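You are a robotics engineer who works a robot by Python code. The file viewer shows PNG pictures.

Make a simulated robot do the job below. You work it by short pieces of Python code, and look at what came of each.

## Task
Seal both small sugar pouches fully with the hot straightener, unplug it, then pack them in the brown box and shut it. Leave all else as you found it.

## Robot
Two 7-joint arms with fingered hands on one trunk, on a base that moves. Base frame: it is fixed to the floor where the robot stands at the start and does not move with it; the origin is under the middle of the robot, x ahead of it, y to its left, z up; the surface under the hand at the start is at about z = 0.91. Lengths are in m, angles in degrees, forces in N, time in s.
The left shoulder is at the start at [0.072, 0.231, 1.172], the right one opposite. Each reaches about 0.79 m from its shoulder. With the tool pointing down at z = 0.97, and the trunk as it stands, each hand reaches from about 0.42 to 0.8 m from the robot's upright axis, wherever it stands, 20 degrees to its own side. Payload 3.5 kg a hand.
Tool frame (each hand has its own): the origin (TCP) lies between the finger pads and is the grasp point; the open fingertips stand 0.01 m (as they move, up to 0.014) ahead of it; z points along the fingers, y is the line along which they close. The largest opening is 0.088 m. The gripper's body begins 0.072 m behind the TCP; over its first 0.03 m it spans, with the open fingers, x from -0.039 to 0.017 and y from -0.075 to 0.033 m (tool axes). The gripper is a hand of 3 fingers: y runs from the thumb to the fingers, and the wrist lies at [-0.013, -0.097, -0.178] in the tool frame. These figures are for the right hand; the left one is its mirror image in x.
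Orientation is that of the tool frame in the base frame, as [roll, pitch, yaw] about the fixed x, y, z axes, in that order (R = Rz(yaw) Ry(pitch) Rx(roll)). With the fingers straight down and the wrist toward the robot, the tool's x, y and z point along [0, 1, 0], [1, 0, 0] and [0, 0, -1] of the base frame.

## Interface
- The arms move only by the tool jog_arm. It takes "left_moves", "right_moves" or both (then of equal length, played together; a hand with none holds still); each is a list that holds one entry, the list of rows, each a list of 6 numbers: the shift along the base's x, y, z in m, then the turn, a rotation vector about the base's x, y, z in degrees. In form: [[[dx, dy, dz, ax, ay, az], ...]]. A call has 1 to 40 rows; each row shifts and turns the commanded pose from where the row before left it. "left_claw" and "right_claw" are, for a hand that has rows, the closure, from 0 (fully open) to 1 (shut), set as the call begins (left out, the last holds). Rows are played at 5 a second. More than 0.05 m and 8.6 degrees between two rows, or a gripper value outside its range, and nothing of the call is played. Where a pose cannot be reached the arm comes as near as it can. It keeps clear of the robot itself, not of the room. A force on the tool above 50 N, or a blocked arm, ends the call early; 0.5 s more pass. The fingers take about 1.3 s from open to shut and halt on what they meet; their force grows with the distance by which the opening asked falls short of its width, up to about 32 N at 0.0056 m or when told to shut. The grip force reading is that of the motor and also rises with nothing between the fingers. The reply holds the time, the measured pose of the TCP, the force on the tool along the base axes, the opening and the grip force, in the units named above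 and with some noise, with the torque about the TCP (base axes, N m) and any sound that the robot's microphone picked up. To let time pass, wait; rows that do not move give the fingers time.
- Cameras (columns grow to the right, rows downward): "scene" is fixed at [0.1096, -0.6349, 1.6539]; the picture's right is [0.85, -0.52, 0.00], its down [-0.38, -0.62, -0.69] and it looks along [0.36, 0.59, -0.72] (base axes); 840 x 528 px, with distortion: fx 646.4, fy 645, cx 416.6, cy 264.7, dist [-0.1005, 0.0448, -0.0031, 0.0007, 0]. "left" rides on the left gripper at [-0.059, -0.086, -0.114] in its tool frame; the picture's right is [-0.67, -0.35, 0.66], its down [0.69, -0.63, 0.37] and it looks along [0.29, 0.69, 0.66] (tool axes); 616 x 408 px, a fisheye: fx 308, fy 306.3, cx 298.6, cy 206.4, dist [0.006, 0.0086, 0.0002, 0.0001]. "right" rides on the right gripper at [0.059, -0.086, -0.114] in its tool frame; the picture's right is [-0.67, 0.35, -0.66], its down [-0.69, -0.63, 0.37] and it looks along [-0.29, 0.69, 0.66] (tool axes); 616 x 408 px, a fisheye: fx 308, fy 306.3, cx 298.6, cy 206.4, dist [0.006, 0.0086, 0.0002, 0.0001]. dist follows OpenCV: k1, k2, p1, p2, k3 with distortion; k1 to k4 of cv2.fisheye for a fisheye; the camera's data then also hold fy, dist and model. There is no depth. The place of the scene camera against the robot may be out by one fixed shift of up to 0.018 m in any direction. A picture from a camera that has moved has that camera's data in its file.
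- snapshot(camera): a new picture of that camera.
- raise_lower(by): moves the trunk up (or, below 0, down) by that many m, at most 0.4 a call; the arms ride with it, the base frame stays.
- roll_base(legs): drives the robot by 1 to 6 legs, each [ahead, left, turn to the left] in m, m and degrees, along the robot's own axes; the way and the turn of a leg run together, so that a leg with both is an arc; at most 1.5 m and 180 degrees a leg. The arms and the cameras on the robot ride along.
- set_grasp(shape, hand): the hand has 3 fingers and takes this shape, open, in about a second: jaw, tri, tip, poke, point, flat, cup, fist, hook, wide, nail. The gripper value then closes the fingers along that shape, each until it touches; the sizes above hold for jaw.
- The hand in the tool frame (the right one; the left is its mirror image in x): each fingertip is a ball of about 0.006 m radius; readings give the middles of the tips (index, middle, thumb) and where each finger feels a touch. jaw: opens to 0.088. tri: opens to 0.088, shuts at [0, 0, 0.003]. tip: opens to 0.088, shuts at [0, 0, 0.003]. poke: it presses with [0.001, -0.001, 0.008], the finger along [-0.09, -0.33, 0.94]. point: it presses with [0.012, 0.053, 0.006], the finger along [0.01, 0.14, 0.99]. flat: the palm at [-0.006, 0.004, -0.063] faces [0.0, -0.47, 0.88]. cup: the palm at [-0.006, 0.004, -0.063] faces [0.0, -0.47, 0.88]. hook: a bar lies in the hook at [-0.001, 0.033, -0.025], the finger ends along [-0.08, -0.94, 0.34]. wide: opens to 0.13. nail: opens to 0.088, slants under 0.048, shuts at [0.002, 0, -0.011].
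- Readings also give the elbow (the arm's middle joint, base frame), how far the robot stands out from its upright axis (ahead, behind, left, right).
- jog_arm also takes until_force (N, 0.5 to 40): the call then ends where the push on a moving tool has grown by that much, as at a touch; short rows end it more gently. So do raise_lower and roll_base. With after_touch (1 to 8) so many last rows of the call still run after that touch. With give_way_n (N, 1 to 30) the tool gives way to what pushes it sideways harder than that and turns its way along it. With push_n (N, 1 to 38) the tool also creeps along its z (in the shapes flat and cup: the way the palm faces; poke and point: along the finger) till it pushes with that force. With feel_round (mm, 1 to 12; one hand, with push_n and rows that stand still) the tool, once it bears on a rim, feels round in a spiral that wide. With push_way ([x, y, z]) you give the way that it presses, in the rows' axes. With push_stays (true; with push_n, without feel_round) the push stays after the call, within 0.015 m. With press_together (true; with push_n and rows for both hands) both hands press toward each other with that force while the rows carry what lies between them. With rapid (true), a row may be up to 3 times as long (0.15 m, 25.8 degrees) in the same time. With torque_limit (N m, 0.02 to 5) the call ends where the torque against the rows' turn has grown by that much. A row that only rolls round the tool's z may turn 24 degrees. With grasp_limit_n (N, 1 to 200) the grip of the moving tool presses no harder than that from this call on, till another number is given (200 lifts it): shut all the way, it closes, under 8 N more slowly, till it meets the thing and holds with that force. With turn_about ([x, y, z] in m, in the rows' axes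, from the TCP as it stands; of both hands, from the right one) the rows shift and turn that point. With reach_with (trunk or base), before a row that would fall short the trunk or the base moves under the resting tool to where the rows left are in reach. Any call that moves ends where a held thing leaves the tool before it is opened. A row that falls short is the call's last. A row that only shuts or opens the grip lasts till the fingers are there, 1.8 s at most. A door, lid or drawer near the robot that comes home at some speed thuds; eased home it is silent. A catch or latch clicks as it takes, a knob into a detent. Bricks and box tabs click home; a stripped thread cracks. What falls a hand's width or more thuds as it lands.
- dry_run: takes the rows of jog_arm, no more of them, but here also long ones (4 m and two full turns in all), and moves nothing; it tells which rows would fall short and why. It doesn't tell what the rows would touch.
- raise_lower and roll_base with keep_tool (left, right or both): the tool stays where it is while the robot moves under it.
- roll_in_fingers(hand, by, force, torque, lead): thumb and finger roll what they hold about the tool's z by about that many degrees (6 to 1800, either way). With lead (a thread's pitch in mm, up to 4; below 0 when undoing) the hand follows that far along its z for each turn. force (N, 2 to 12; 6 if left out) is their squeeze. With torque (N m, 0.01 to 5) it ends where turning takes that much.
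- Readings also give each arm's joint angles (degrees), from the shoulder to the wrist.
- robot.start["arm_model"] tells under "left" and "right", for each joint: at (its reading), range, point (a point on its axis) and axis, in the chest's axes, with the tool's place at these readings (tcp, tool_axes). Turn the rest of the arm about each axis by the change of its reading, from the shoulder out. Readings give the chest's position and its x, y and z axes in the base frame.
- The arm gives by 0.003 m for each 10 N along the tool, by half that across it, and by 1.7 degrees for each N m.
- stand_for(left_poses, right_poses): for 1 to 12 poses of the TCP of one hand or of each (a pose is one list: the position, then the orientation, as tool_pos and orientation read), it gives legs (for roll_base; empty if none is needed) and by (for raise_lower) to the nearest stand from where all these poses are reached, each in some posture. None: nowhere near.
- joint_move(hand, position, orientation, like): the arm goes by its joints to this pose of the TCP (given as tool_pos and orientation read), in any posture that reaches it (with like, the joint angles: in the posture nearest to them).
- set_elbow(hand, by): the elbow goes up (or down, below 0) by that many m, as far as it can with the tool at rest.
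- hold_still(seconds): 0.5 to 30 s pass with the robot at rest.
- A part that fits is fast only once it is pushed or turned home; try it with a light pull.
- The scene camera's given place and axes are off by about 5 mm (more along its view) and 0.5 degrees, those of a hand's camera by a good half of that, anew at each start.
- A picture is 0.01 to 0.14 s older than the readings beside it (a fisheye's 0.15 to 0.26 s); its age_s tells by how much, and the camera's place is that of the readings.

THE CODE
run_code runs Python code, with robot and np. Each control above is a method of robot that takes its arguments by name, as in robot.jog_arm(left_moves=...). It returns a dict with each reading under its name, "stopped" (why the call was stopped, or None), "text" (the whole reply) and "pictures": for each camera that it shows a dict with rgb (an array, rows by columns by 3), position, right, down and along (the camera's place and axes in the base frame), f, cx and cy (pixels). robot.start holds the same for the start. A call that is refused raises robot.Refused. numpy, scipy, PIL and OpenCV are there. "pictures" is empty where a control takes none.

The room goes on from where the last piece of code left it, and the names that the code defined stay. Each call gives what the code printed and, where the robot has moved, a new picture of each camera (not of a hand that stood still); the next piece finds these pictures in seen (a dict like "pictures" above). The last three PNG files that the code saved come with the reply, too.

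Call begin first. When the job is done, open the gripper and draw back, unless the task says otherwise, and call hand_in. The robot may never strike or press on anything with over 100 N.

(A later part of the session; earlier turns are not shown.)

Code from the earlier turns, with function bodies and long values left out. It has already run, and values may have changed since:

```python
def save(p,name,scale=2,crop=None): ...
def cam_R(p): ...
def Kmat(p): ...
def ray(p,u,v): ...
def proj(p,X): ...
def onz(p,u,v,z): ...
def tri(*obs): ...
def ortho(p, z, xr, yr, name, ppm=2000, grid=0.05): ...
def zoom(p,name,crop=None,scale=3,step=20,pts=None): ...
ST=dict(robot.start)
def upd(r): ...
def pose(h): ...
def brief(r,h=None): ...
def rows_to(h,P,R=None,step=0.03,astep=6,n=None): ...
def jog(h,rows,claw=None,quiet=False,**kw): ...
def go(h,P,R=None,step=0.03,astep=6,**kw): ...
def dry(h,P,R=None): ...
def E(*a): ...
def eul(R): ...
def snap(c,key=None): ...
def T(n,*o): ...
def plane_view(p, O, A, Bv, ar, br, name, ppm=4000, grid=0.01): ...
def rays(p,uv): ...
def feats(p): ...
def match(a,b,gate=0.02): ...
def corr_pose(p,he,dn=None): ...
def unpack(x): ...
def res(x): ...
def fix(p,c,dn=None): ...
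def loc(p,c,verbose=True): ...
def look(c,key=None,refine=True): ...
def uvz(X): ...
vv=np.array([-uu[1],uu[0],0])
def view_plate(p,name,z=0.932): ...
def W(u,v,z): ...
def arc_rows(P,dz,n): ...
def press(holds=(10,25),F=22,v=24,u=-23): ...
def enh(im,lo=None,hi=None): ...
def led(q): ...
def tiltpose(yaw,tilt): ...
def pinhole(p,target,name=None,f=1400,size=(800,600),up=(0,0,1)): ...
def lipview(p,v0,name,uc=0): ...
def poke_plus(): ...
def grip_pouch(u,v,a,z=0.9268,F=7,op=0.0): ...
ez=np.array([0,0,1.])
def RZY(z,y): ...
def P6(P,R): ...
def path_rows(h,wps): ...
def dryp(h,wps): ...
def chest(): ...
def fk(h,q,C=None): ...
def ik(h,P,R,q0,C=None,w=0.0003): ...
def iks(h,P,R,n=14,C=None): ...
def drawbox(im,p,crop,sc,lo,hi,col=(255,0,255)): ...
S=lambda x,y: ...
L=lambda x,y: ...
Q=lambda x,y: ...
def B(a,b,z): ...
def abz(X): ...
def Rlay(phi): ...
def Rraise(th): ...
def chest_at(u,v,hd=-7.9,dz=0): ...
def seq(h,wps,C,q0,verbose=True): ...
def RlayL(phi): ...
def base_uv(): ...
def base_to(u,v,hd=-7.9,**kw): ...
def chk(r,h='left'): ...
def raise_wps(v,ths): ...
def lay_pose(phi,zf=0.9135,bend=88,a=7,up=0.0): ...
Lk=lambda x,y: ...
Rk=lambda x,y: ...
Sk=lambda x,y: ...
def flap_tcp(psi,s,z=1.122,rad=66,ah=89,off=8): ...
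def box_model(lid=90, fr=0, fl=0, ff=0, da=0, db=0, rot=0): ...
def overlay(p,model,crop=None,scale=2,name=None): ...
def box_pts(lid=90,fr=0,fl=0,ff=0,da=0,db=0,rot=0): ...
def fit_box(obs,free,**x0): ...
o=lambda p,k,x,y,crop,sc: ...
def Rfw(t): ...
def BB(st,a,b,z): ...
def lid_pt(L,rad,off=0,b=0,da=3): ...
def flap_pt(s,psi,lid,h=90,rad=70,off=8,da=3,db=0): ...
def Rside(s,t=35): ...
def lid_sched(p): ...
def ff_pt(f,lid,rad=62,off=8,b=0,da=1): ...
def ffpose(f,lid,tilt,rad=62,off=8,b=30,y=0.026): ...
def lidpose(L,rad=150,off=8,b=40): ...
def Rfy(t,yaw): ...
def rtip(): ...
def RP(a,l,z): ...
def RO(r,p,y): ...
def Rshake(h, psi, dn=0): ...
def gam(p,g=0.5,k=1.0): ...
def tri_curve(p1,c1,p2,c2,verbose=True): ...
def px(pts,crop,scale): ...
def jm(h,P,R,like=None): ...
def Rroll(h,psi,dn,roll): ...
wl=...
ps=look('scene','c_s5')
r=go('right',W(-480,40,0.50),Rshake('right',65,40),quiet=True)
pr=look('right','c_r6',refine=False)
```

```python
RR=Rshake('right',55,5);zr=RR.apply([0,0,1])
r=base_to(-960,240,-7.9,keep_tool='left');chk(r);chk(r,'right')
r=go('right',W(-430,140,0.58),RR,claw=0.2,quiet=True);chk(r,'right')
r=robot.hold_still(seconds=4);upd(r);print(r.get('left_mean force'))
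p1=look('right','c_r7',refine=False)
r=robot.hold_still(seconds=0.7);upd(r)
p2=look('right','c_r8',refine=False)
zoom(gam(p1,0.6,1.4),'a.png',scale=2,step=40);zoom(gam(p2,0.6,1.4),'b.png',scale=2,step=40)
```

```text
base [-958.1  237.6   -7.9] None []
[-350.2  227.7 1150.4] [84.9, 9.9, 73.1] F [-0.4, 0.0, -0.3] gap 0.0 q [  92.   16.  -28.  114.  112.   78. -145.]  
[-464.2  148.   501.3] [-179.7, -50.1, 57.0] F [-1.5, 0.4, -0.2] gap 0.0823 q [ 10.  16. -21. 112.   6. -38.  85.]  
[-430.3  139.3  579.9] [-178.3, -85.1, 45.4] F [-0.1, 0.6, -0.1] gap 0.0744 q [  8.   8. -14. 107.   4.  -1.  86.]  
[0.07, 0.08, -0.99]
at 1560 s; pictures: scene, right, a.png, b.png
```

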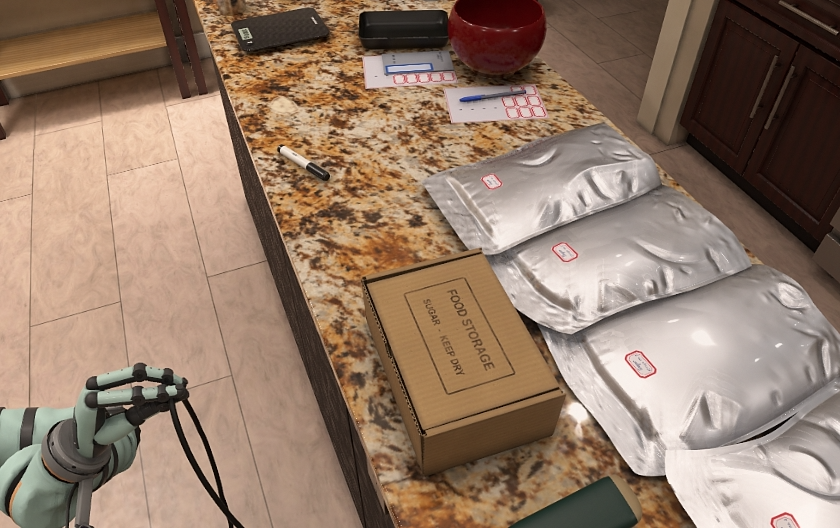

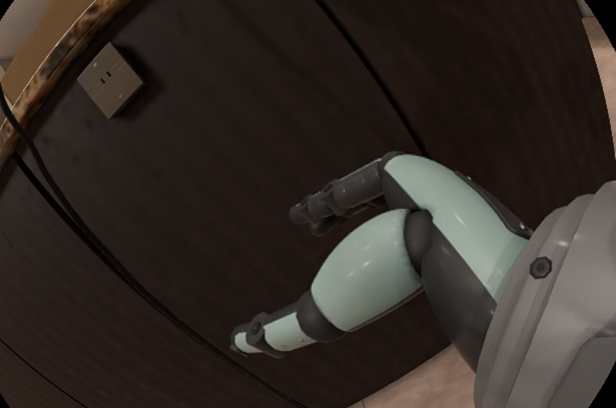

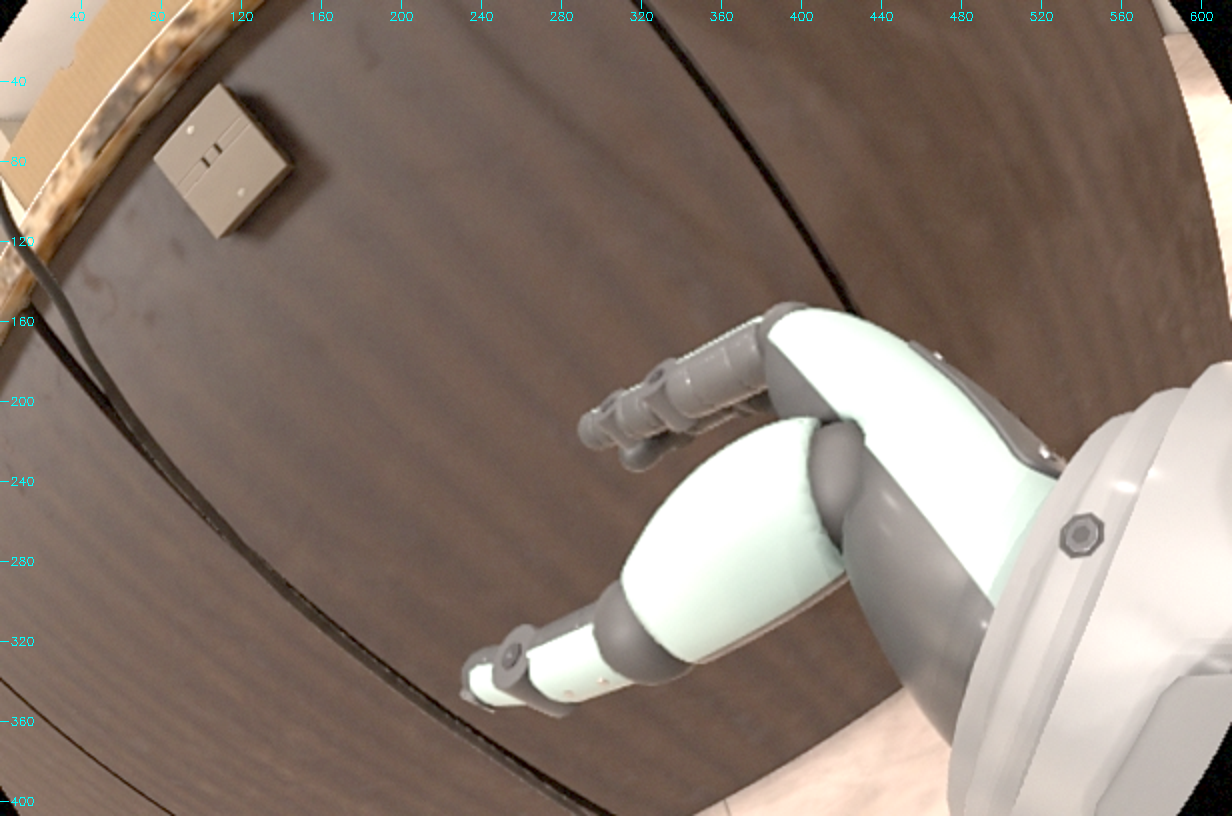

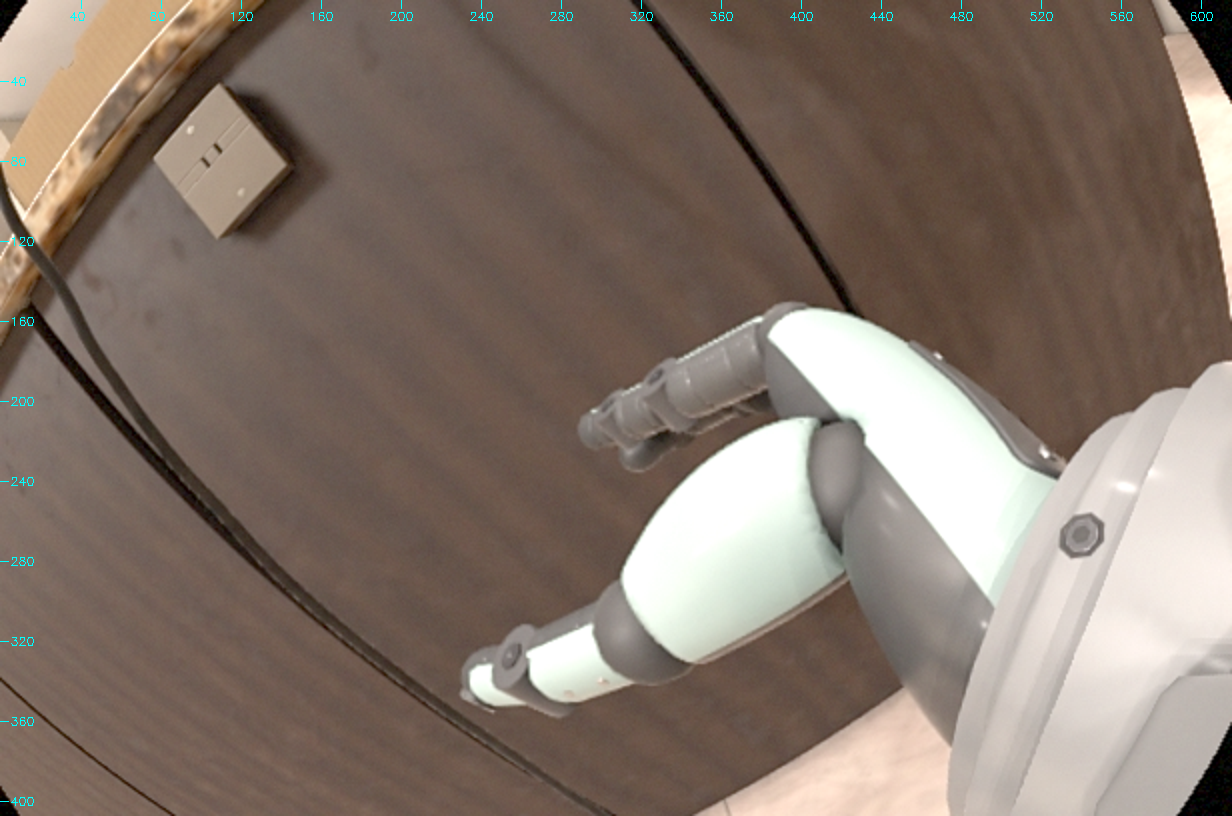

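```python
P,R=pose('left');r=go('left',P-0.035*ez,R,step=0.004,quiet=True);chk(r)
r=go('right',W(-470,230,0.58),Rshake('right',45,5),step=0.02,quiet=True);chk(r,'right')
r=robot.hold_still(seconds=4);upd(r);print(r.get('left_mean force'))
p1=look('right','c_r7',refine=False)
r=go('right',W(-385,170,0.58),Rshake('right',70,5),step=0.02,quiet=True);chk(r,'right')
r=robot.hold_still(seconds=0.7);upd(r)
p2=look('right','c_r8',refine=False)
zoom(gam(p1,0.6,1.4),'a.png',scale=2,step=40);zoom(gam(p2,0.6,1.4),'b.png',scale=2,step=40)
```

```text
[-348.1  227.8 1115.4] [85.0, 9.8, 73.2] F [-0.3, 0.0, -1.5] gap 0.0 q [  86.   16.  -31.  116.  108.   76. -141.]  
[-440.4  162.   578.6] [-178.8, -85.0, 43.3] F [0.0, 0.1, -0.3] gap 0.0744 q [  5.   0. -14. 107.   0.  -0.  82.]  ["right hand out of reach, approached as far as the arm can: row 2 (row 2: the arm would meet the robot's body; short by 0.016 m and 2.0 degrees)"]
[0.04, 0.24, -1.0]
[-383.4  169.8  579.9] [179.0, -85.0, 62.9] F [0.6, -0.5, 0.2] gap 0.0744 q [ 25.  25. -25.  97.  14.   2.  93.]
at 1571 s; pictures: scene, right, left, a.png, b.png
```

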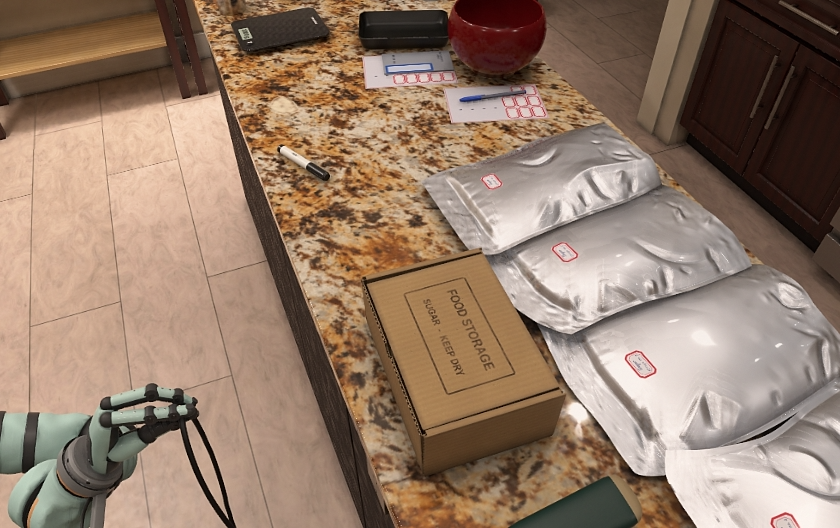

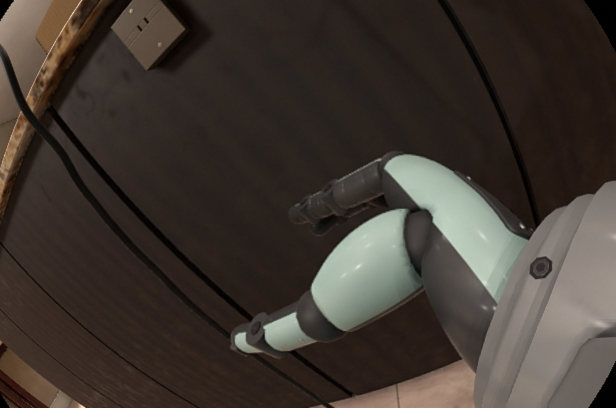

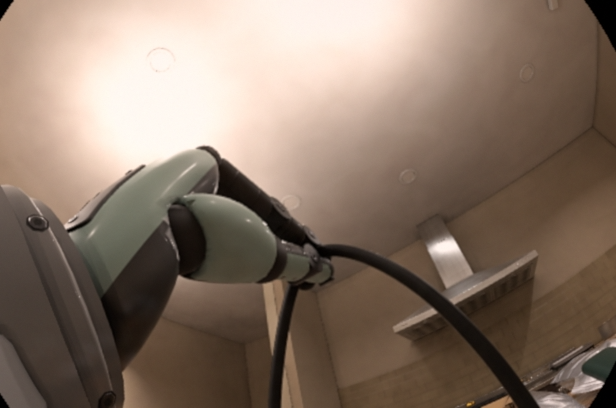

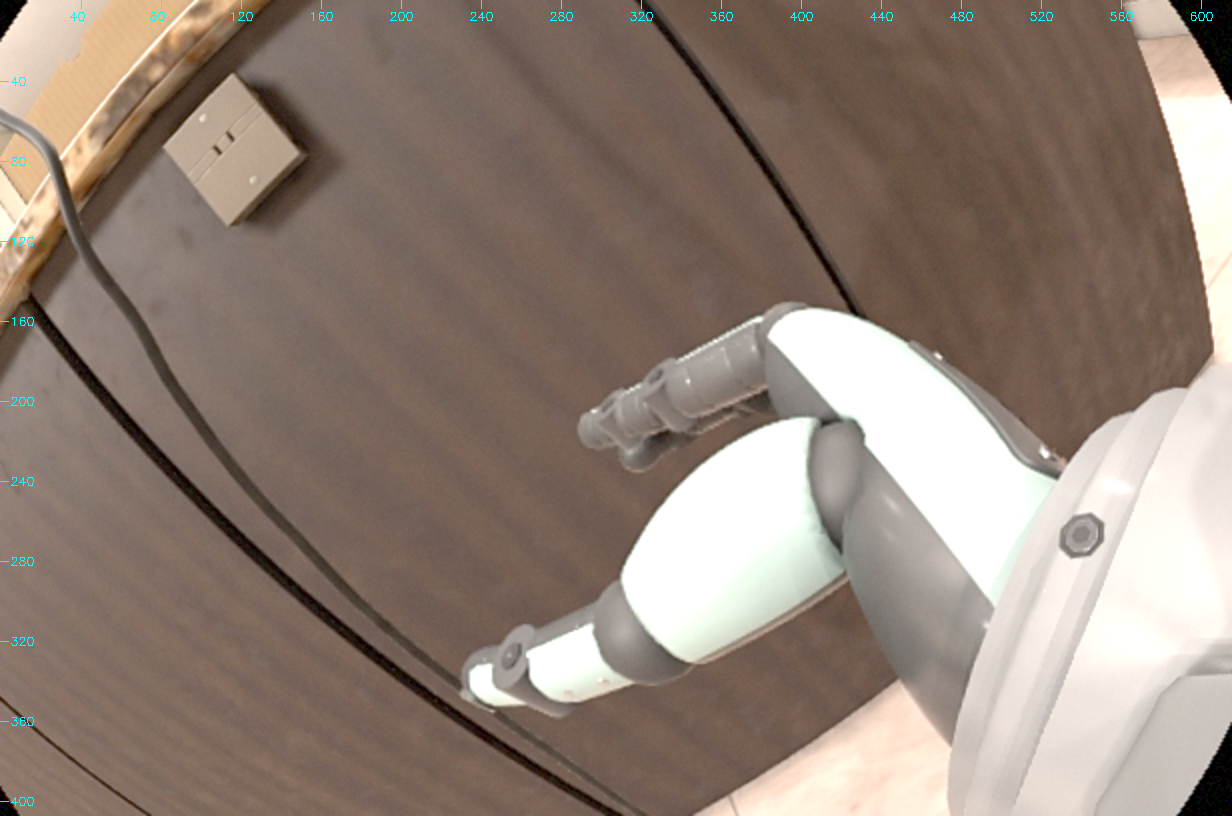

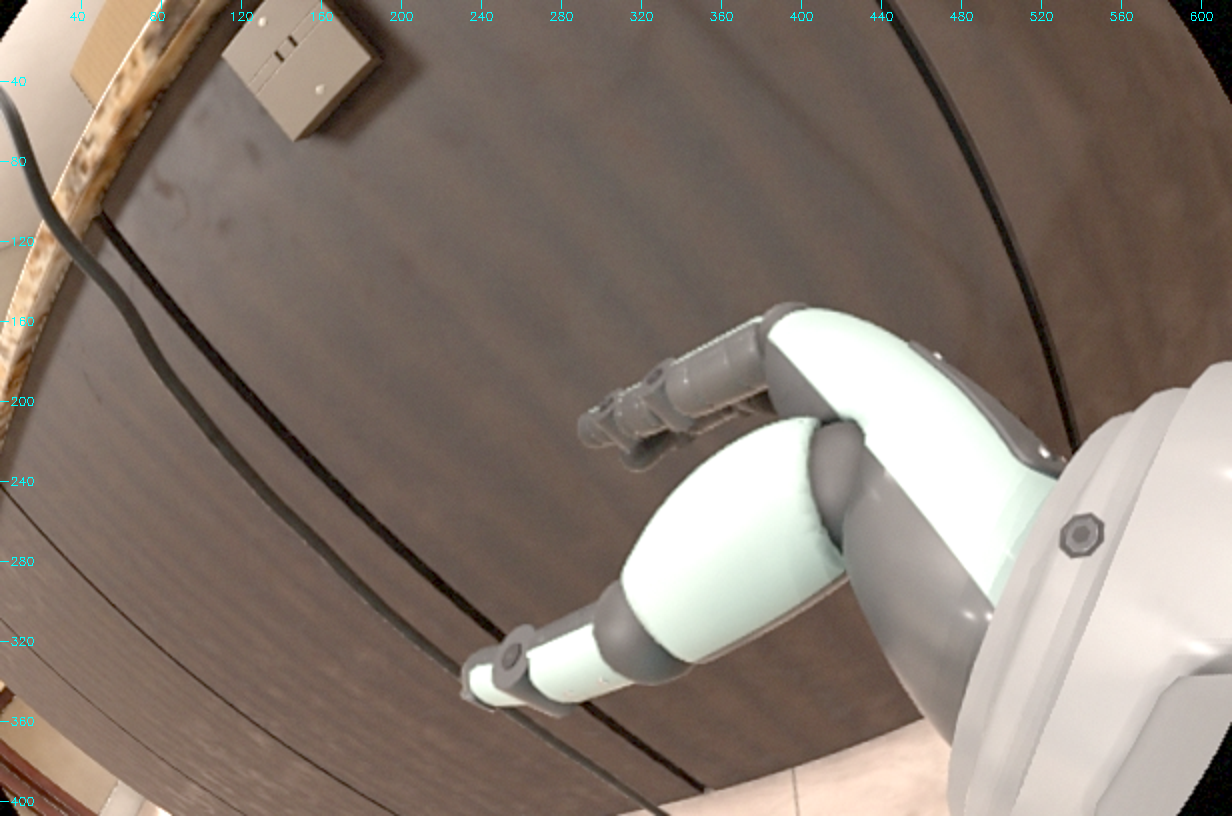

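```python
c1=px([(75,232),(122,300),(165,378),(212,445),(262,503),(320,560),(380,620),(440,673),(520,730),(600,787)],(0,0),2)
c2=px([(165,378),(212,435),(265,494),(325,550),(380,605),(440,657)],(0,0),2)
X=tri_curve(p2,c2,p1,c1);print(uvz(p1['position']),uvz(p2['position']))
```

```text
(82.0, 188.5) [ 86.2 194.5] [-357.9  262.5  684.2] [[0.2, 0.2], [-0.1, -0.2]]
(105.5, 217.0) [104.3 220.3] [-353.8  269.   659.5] [[-0.1, -0.1], [0.1, 0.1]]
(132.0, 246.5) [127.3 247.3] [-352.4  272.3  630.9] [[0.2, 0.2], [-0.2, -0.1]]
(162.0, 274.5) [152.8 272.9] [-349.4  275.2  599.9] [[0.1, 0.1], [-0.1, -0.1]]
(189.5, 302.0) [177.2 297.2] [-351.   276.1  569.6] [[-0.1, -0.0], [0.1, 0.0]]
(219.5, 328.0) [204.1 322.4] [-348.8  280.2  533.5] [[0.1, 0.0], [-0.1, -0.0]]
[-572.7  125.9  646. ] [-500.    94.9  646.9]
at 1571 s; pictures: none, as the robot has not moved
```

```python
RR=Rshake('right',68,2);zr=RR.apply([0,0,1]);yr=RR.apply([0,1,0])
Pc=W(-350,277,0.555)
dryp('right',[(Pc-0.05*zr,RR),(Pc,RR)]);
r=go('right',Pc-0.035*zr+0.012*yr,RR,step=0.012,claw=0.1,quiet=True);chk(r,'right')
r=robot.hold_still(seconds=1);upd(r)
p3=look('right','c_r9',refine=False)
r=go('right',Pc,RR,step=0.008,quiet=True);chk(r,'right')
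r=robot.hold_still(seconds=1);upd(r)
p4=look('right','c_r10',refine=False)
pts=list(X)+[Pc]
zoom(gam(p3,0.6,1.4),'a.png',scale=2,step=40,pts=pts);zoom(gam(p4,0.6,1.4),'b.png',scale=2,step=40,pts=pts)
```

```text
every row is in reach
right fingertips at the last pose, as now bent (base frame): [[0.119, -0.205, 0.56], [0.12, -0.208, 0.546], [0.048, -0.167, 0.555]]
[-350.2  239.3  556.3] [176.9, -87.9, 63.5] F [-0.1, 0.8, -0.1] gap 0.0804 q [ 32.  11. -25.  80.   9.   8.  86.]  
[-350.8  276.9  555.5] [-179.8, -88.1, 59.7] F [-0.4, -0.6, -0.5] gap 0.0804 q [ 33.   4. -23.  77.   8.   8.  82.]
at 1576 s; pictures: scene, right, a.png, b.png
```

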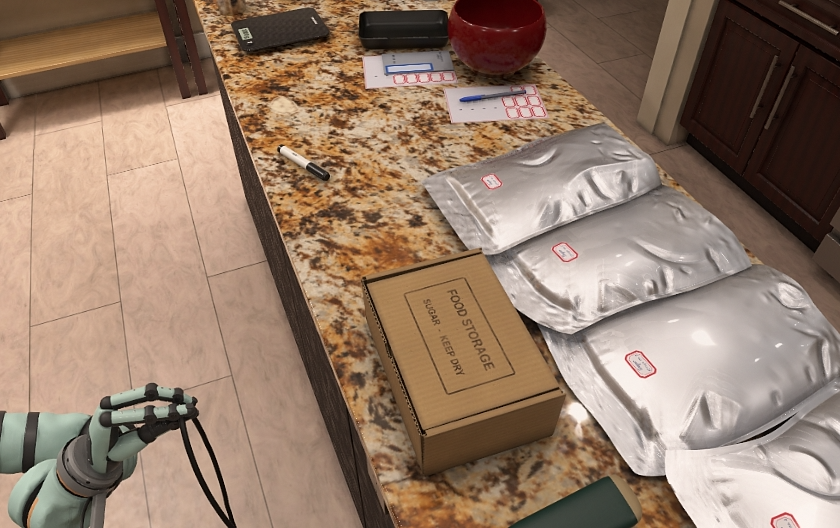

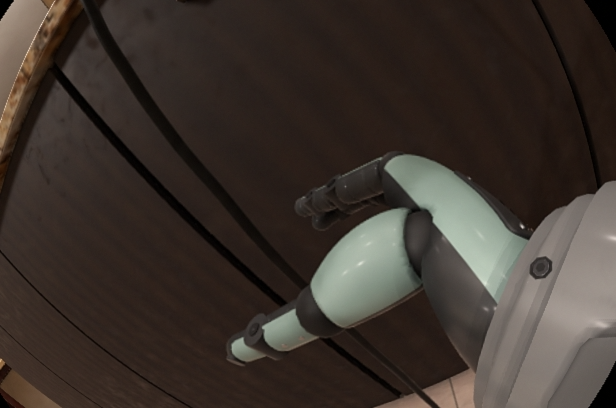

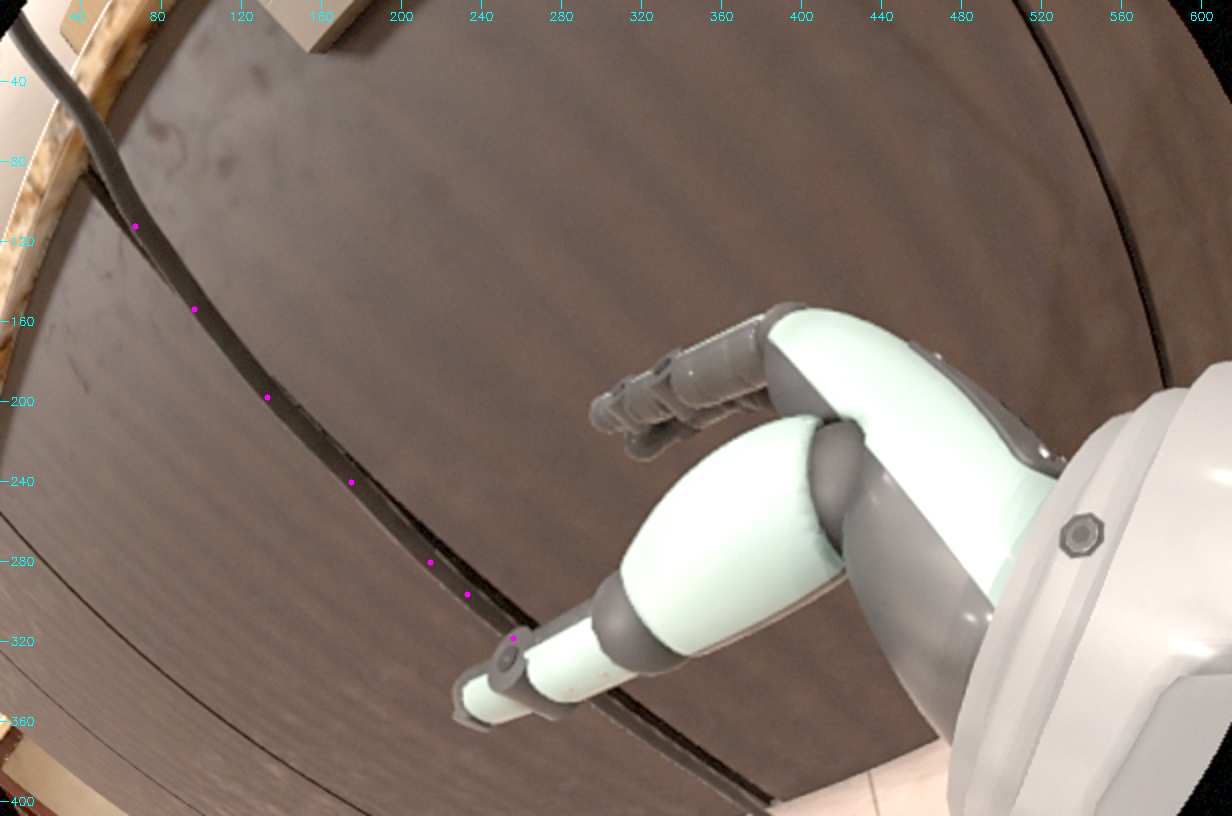

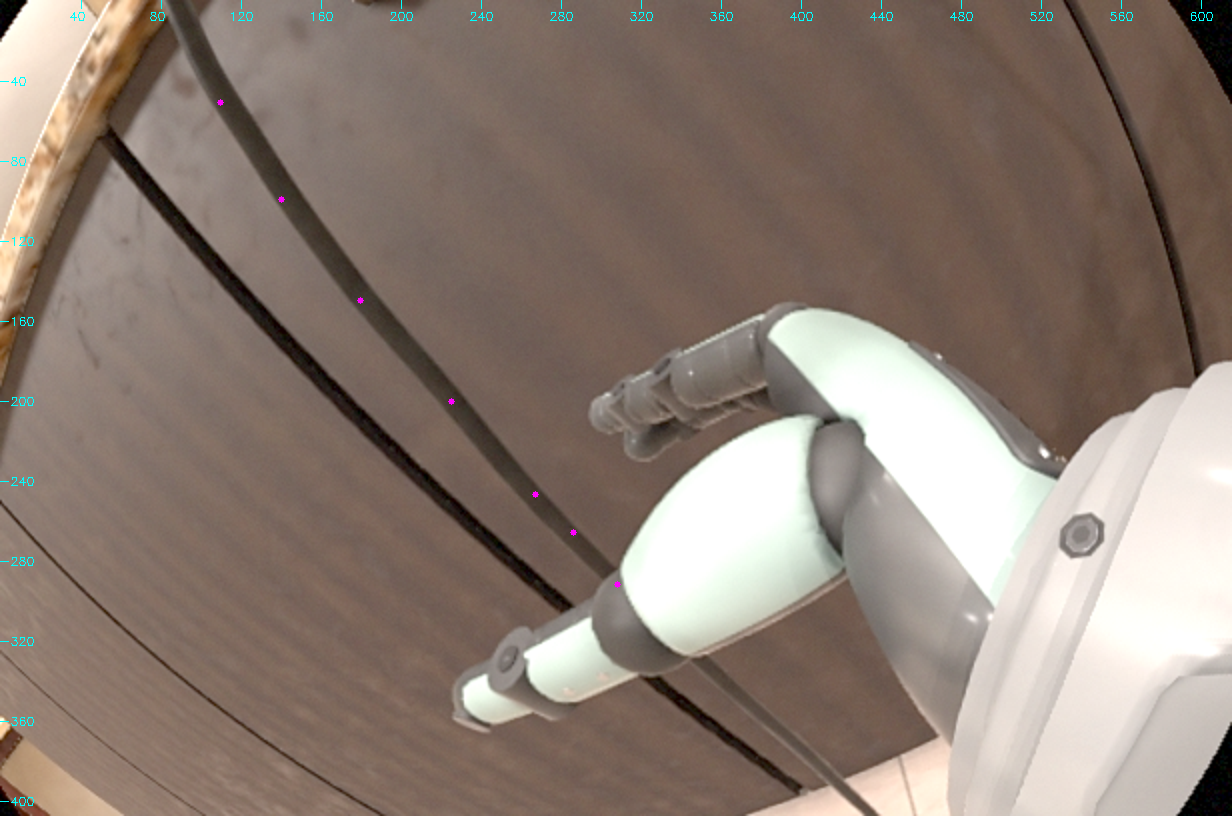

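```python
r=go('right',Pc+0.003*zr,RR,step=0.008,claw=0.8,quiet=True);chk(r,'right')
r=jog('right',[[0]*6]*3,quiet=True)
r=jog('right',[[0]*6]*6,claw=1.0,quiet=True,grasp_limit_n=12);chk(r,'right');print(r['right_fingertips'],r.get('right_touch'),r['right_grip_force'])
p3=look('right','c_r9',refine=False)
P,R=pose('right')
r=go('right',P+0.04*ez-0.04*vv,RR,step=0.005,quiet=True);chk(r,'right')
r=robot.hold_still(seconds=2);upd(r);print(r.get('left_mean force'),r.get('right_mean force'))
p4=look('right','c_r10',refine=False)
zoom(gam(p3,0.6,1.4),'a.png',scale=1.6,step=40);zoom(gam(p4,0.6,1.4),'b.png',scale=1.6,step=40)
```

```text
[-350.2  280.   555. ] [-179.9, -88.0, 59.7] F [-0.3, 0.5, 1.0] gap 0.0548 q [ 34.   4. -23.  76.   7.   8.  82.]  
[-350.2  280.   555.1] [-179.9, -88.0, 59.7] F [0.1, -0.3, 0.5] gap 0.0 q [ 34.   4. -23.  76.   7.   8.  82.]  
[[0.0065, 0.0024, 0.0043], [-0.0101, 0.0027, 0.0048], [0.0012, -0.0114, 0.0038]] None 12.0
[-349.7  240.7  594. ] [-176.8, -87.9, 57.2] F [0.3, 0.3, -0.5] gap 0.0 q [ 31.  11. -23.  89.  13.  -1.  87.]  
[-0.25, 0.08, -0.37] [0.2, -0.05, -0.66]
at 1585 s; pictures: scene, right, a.png, b.png
```

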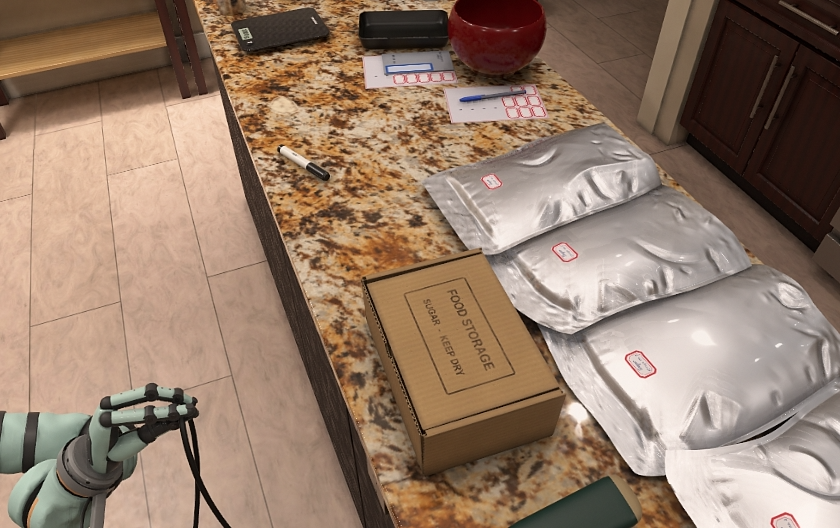

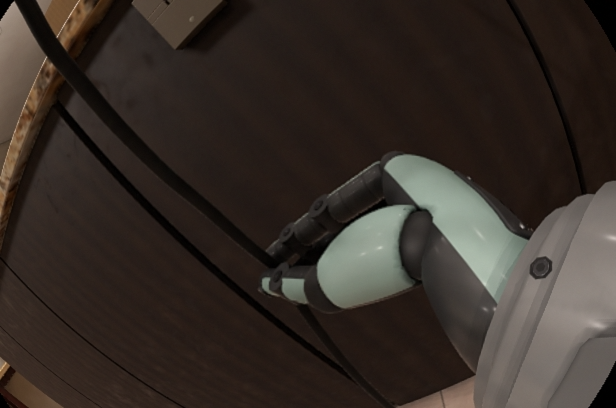

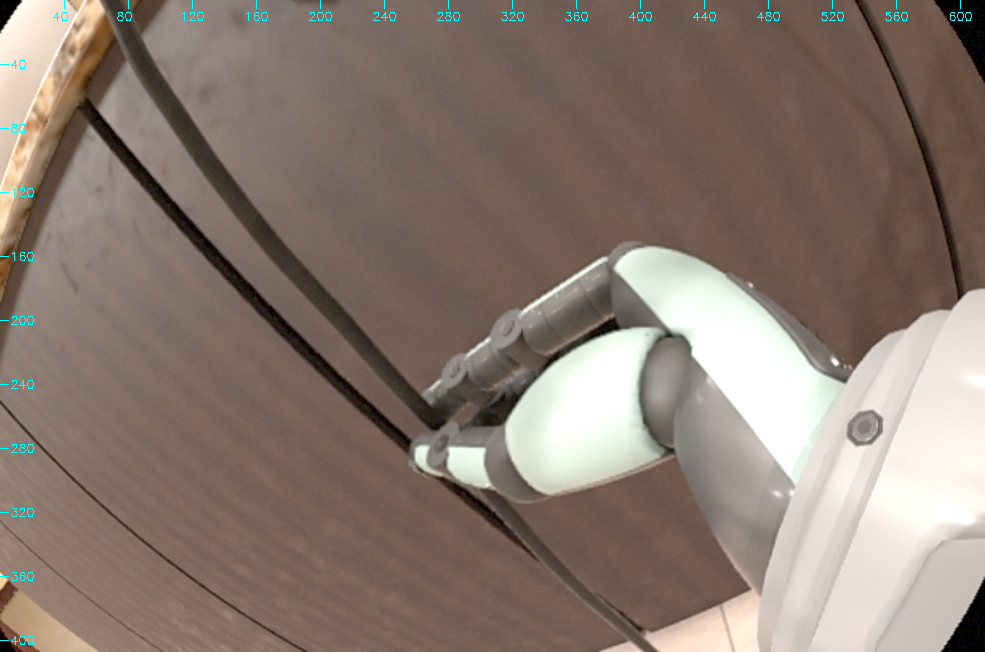

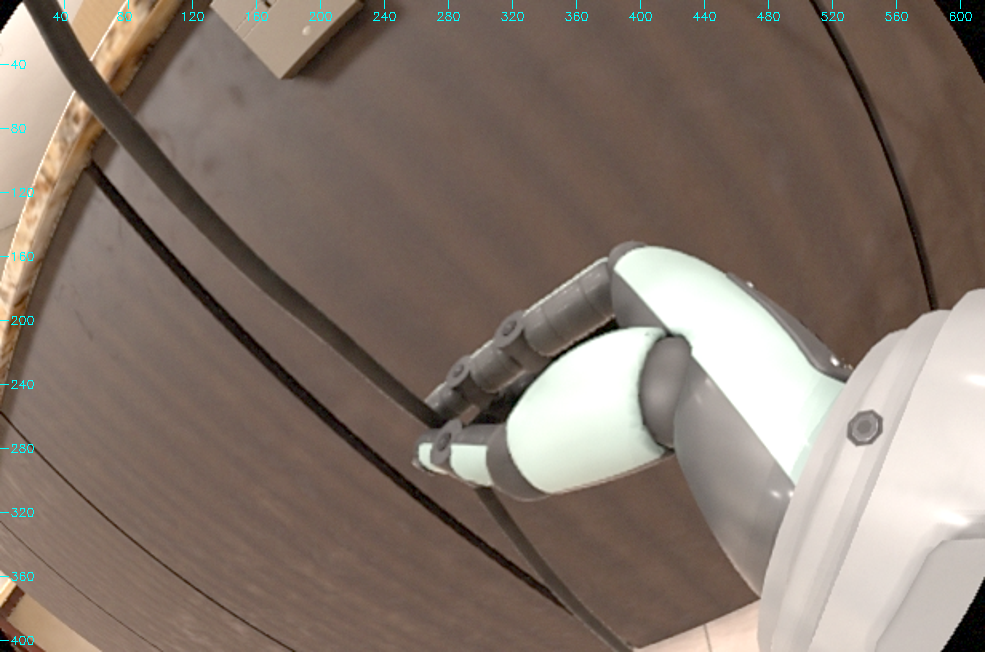

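```python
def go2(Pl,Rl,Pr,Rr,step=0.01,astep=3,**kw):
    n=max(len(rows_to('left',Pl,Rl,step,astep)),len(rows_to('right',Pr,Rr,step,astep)))
    L=rows_to('left',Pl,Rl,n=n);Rr_=rows_to('right',Pr,Rr,n=n);ok=True
    for i in range(0,n,40):
        r=robot.jog_arm(left_moves=[L[i:i+40]],right_moves=[Rr_[i:i+40]],**kw);upd(r)
        ok=chk(r,'left')&chk(r,'right')
        if not ok: break
    return ok
ok=go2(W(-350,300,0.95),Rroll('left',-8,0,80),W(-380,100,0.61),Rroll('right',45,10,25))
if ok:
    r=base_to(-960,130,-7.9,keep_tool='both');chk(r);chk(r,'right')
    dryp('left',[(W(-350,300,0.80),Rroll('left',-8,10,65)),(W(-340,230,0.67),Rroll('left',-15,15,45))])
    dryp('right',[(W(-400,-60,0.66),Rroll('right',25,15,55))])
```

```text
[-351.7  300.4  950. ] [89.7, 10.1, 74.0] F [-1.1, -0.1, 0.4] gap 0.0 q [  59.   28.  -36.  126.   96.   70. -121.]  
[-379.9   99.9  609.9] [113.1, -63.1, 106.4] F [0.4, 0.7, -0.7] gap 0.0 q [ 14.   6.  -6. 103.  -3.   7.  67.]  
base [-954.7  197.5   -8. ] None []
[-351.3  300.9  949.9] [89.7, 10.1, 73.9] F [-0.1, 1.0, 1.0] gap 0.0 q [  56.   35.  -32.  130.  100.   69. -117.]  
[-379.8  100.4  609.7] [113.1, -63.1, 106.4] F [-1.0, 0.2, -0.4] gap 0.0 q [ 14.  -0.  -8. 102.  -6.   7.  63.]  
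every row is in reach
left fingertips at the last pose, as now bent (base frame): [[0.091, -0.239, 0.673], [0.089, -0.231, 0.661], [0.087, -0.24, 0.667]]
every row is in reach
right fingertips at the last pose, as now bent (base frame): [[-0.009, -0.514, 0.665], [-0.007, -0.526, 0.655], [-0.015, -0.511, 0.652]]
at 1596 s; pictures: scene, right, left
```

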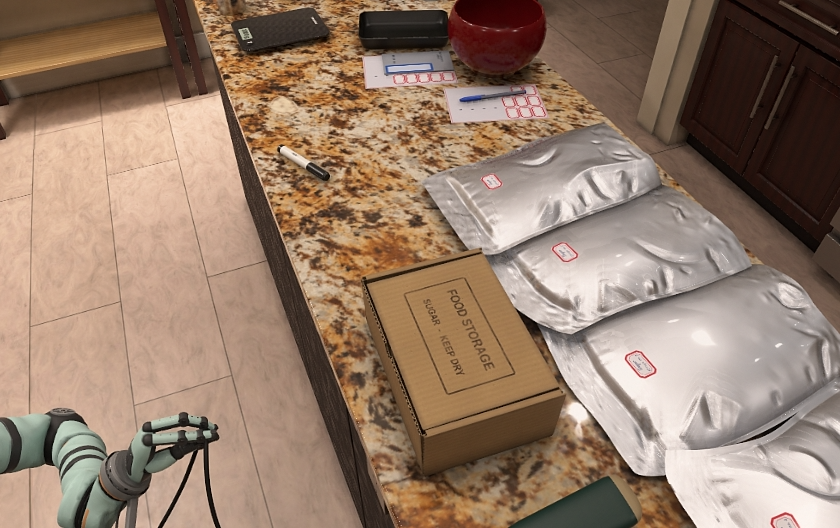

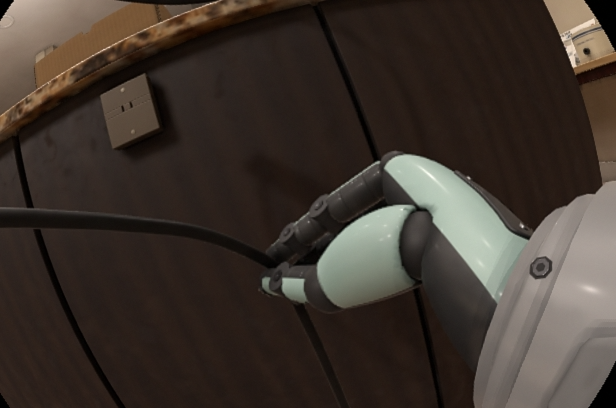

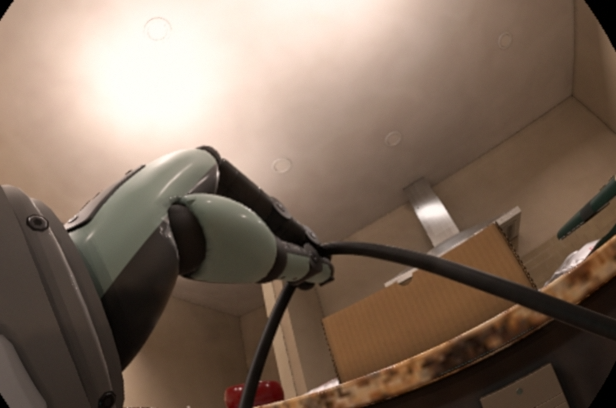

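```python
ok=go2(W(-350,300,0.80),Rroll('left',-8,10,65),W(-400,-70,0.66),Rroll('right',25,15,55))
if ok:
    r=base_to(-950,70,-7.9,keep_tool='both');chk(r);chk(r,'right')
    ok=go2(W(-340,220,0.67),Rroll('left',-15,15,45),W(-400,-170,0.72),Rroll('right',15,20,75))
    r=base_to(-920,-50,-7.9,keep_tool='both');chk(r);chk(r,'right')
```

```text
[-350.9  299.2  799.9] [100.7, 24.4, 78.5] F [0.0, 0.3, 0.3] gap 0.0 q [ 42.  26. -38. 120.  84.  74. -98.]  
[-399.9  -69.7  659.7] [108.3, -33.7, 96.5] F [-0.6, 0.2, -0.5] gap 0.0 q [  7.  11.   7. 112. -12.  14.  53.]  
base [-954.   107.6   -8. ] None []
[-349.5  299.7  801. ] [100.7, 24.5, 78.6] F [-0.3, 0.1, -0.3] gap 0.0 q [ 35.  43. -31. 126.  91.  72. -88.]  
[-399.6  -70.1  659.2] [108.2, -33.5, 96.7] F [0.7, -0.2, -0.9] gap 0.0 q [  7.  -2.  -1. 114. -17.  12.  44.]  
[-339.   219.2  670.5] [110.9, 43.1, 81.9] F [0.7, -0.4, -0.5] gap 0.0 q [ 36.  25. -41. 105.  82.  76. -67.]  
[-401.1 -169.9  721.9] [110.3, -14.3, 91.8] F [0.7, -0.7, -0.1] gap 0.0 q [  6.  18.   8. 125. -13.   0.  47.]  
base [-925.5  -10.7   -7.8] None []
[-338.6  219.6  670.1] [111.0, 43.2, 82.1] F [0.0, 0.4, 0.0] gap 0.0 q [ 26.  44. -36. 115.  87.  73. -56.]  
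[-400.  -170.7  720.6] [110.4, -14.3, 91.6] F [-0.9, 0.5, -1.0] gap 0.0 q [  4.  -1.  -7. 130. -24.  -2.  35.]
at 1609 s; pictures: scene, right, left
```

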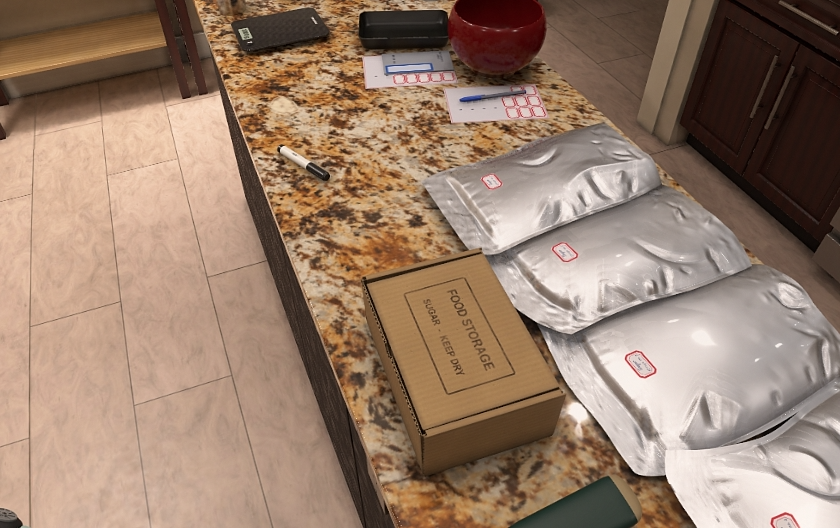

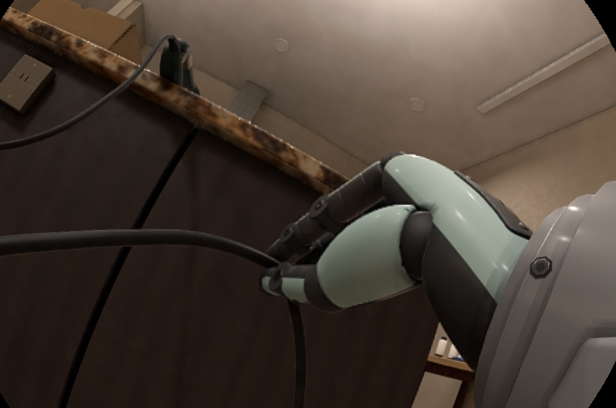

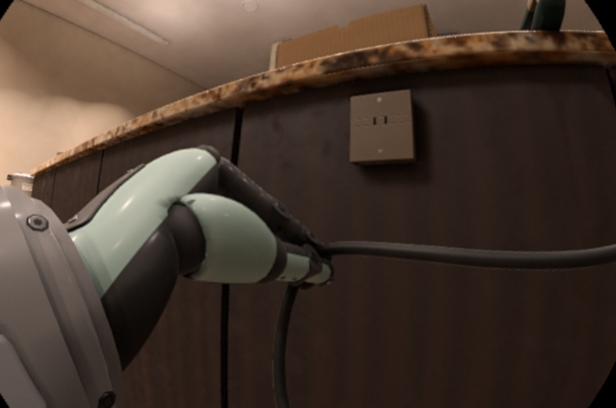

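```python
r=go('left',W(-320,130,0.58),Rroll('left',-30,10,20),step=0.012,astep=4,quiet=True);ok=chk(r)
if ok:
    r=go('left',W(-300,50,0.53),Rroll('left',-40,8,0),step=0.012,astep=4,quiet=True);ok=chk(r)
pl=look('left','c_l5',refine=False);zoom(gam(pl,0.6,1.4),'a.png',scale=1.4,step=40)
if ok:
    r=jog('left',[[0]*6]*7,claw=0.2,quiet=True);chk(r)
pl=look('left','c_l5',refine=False);zoom(gam(pl,0.6,1.4),'b.png',scale=1.4,step=40)
pr=look('right','c_r5',refine=False);zoom(gam(pr,0.6,1.4),'c.png',scale=1.4,step=40)
```

```text
[-320.2  130.3  578.1] [117.8, 67.9, 78.2] F [-0.8, 0.1, -0.9] gap 0.0 q [ 34.  32. -46.  95.  86.  68. -24.]  
[-300.6   47.9  531.5] [175.9, 82.5, 128.1] F [-0.2, 0.9, -0.4] gap 0.0 q [ 42.  23. -51.  80.  95.  61.  -6.]  
[-300.8   48.2  531.7] [176.5, 82.3, 128.7] F [-0.2, -0.9, -0.3] gap 0.0702 q [ 42.  23. -51.  80.  95.  60.  -6.]
at 1621 s; pictures: scene, left, a.png, b.png, c.png
```

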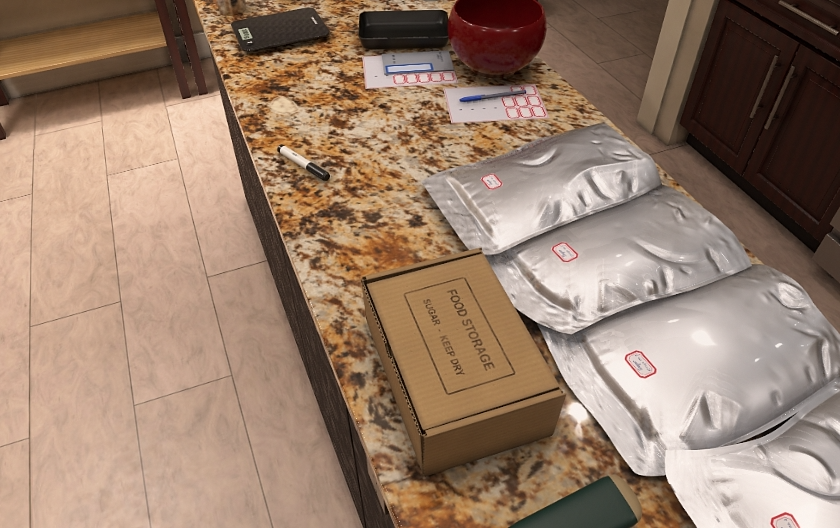

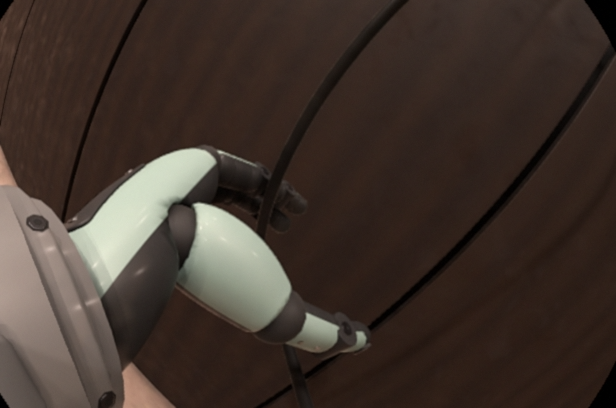

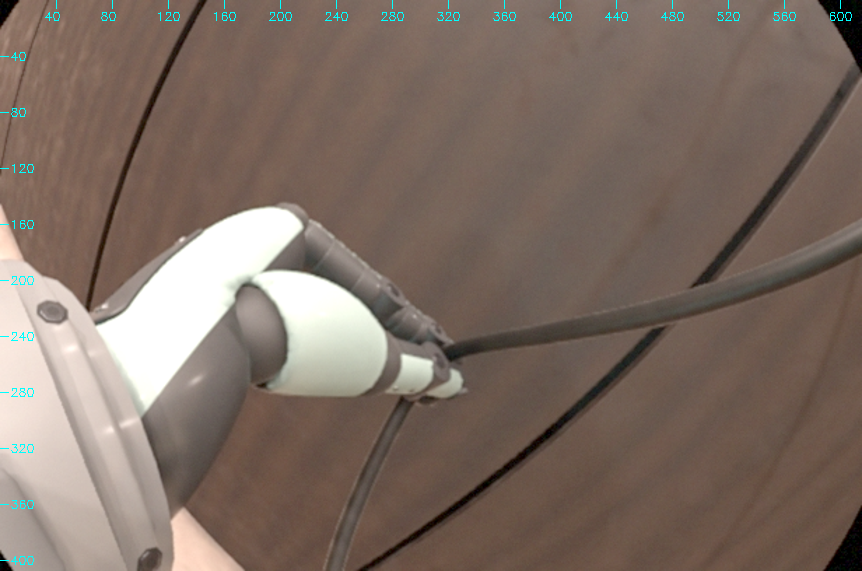

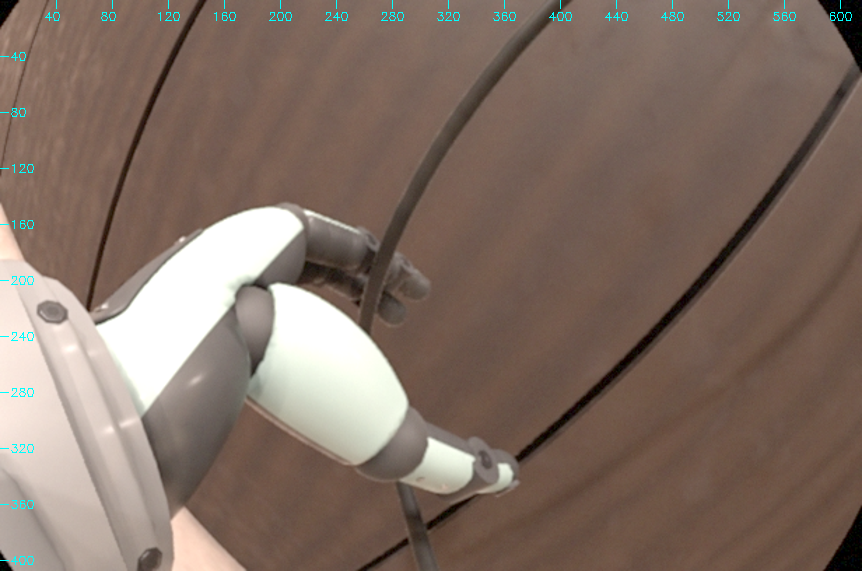

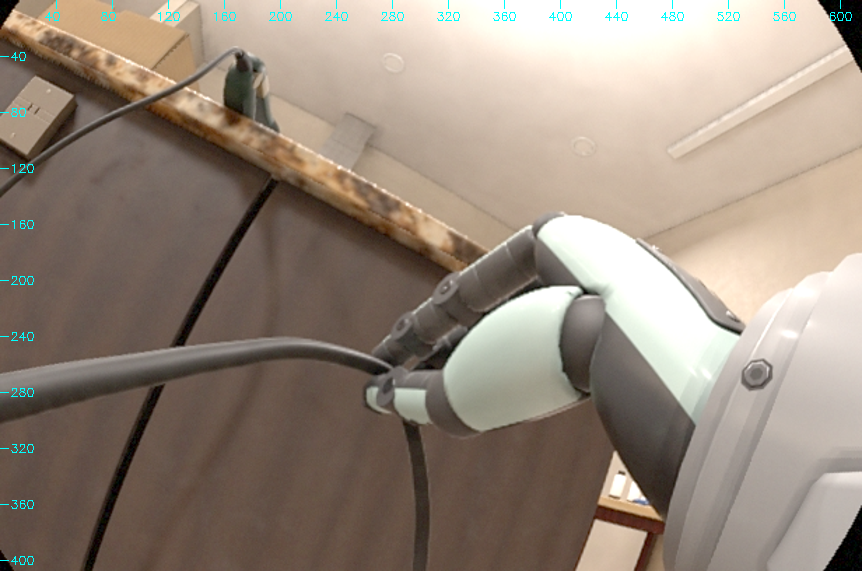

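```python
P,R=pose('left')
r=go('left',P-0.11*R.apply([0,0,1])+0.02*R.apply([0,1,0]),R,step=0.01,claw=0.0,quiet=True);chk(r)
r=go('left',W(-450,250,0.62),Rroll('left',-70,10,10),step=0.02,quiet=True);chk(r)
r=robot.hold_still(seconds=2);upd(r);print(r.get('left_mean force'),r.get('right_mean force'))
pl=look('left','c_l5',refine=False);zoom(gam(pl,0.6,1.4),'a.png',scale=2,step=40)
```

```text
[-370.   134.3  544.9] [176.5, 82.3, 128.7] F [0.3, 1.0, 0.1] gap 0.0859 q [ 29.  39. -50. 100.  93.  63.  -5.]  
[-449.9  250.4  620.1] [136.1, 76.1, 57.3] F [-0.4, 0.7, 0.0] gap 0.0859 q [ 23.  82. -54. 111.  59.  54.  45.]  
[-0.26, 0.05, -0.18] [-0.03, -0.25, -0.7]
at 1628 s; pictures: scene, left, a.png
```

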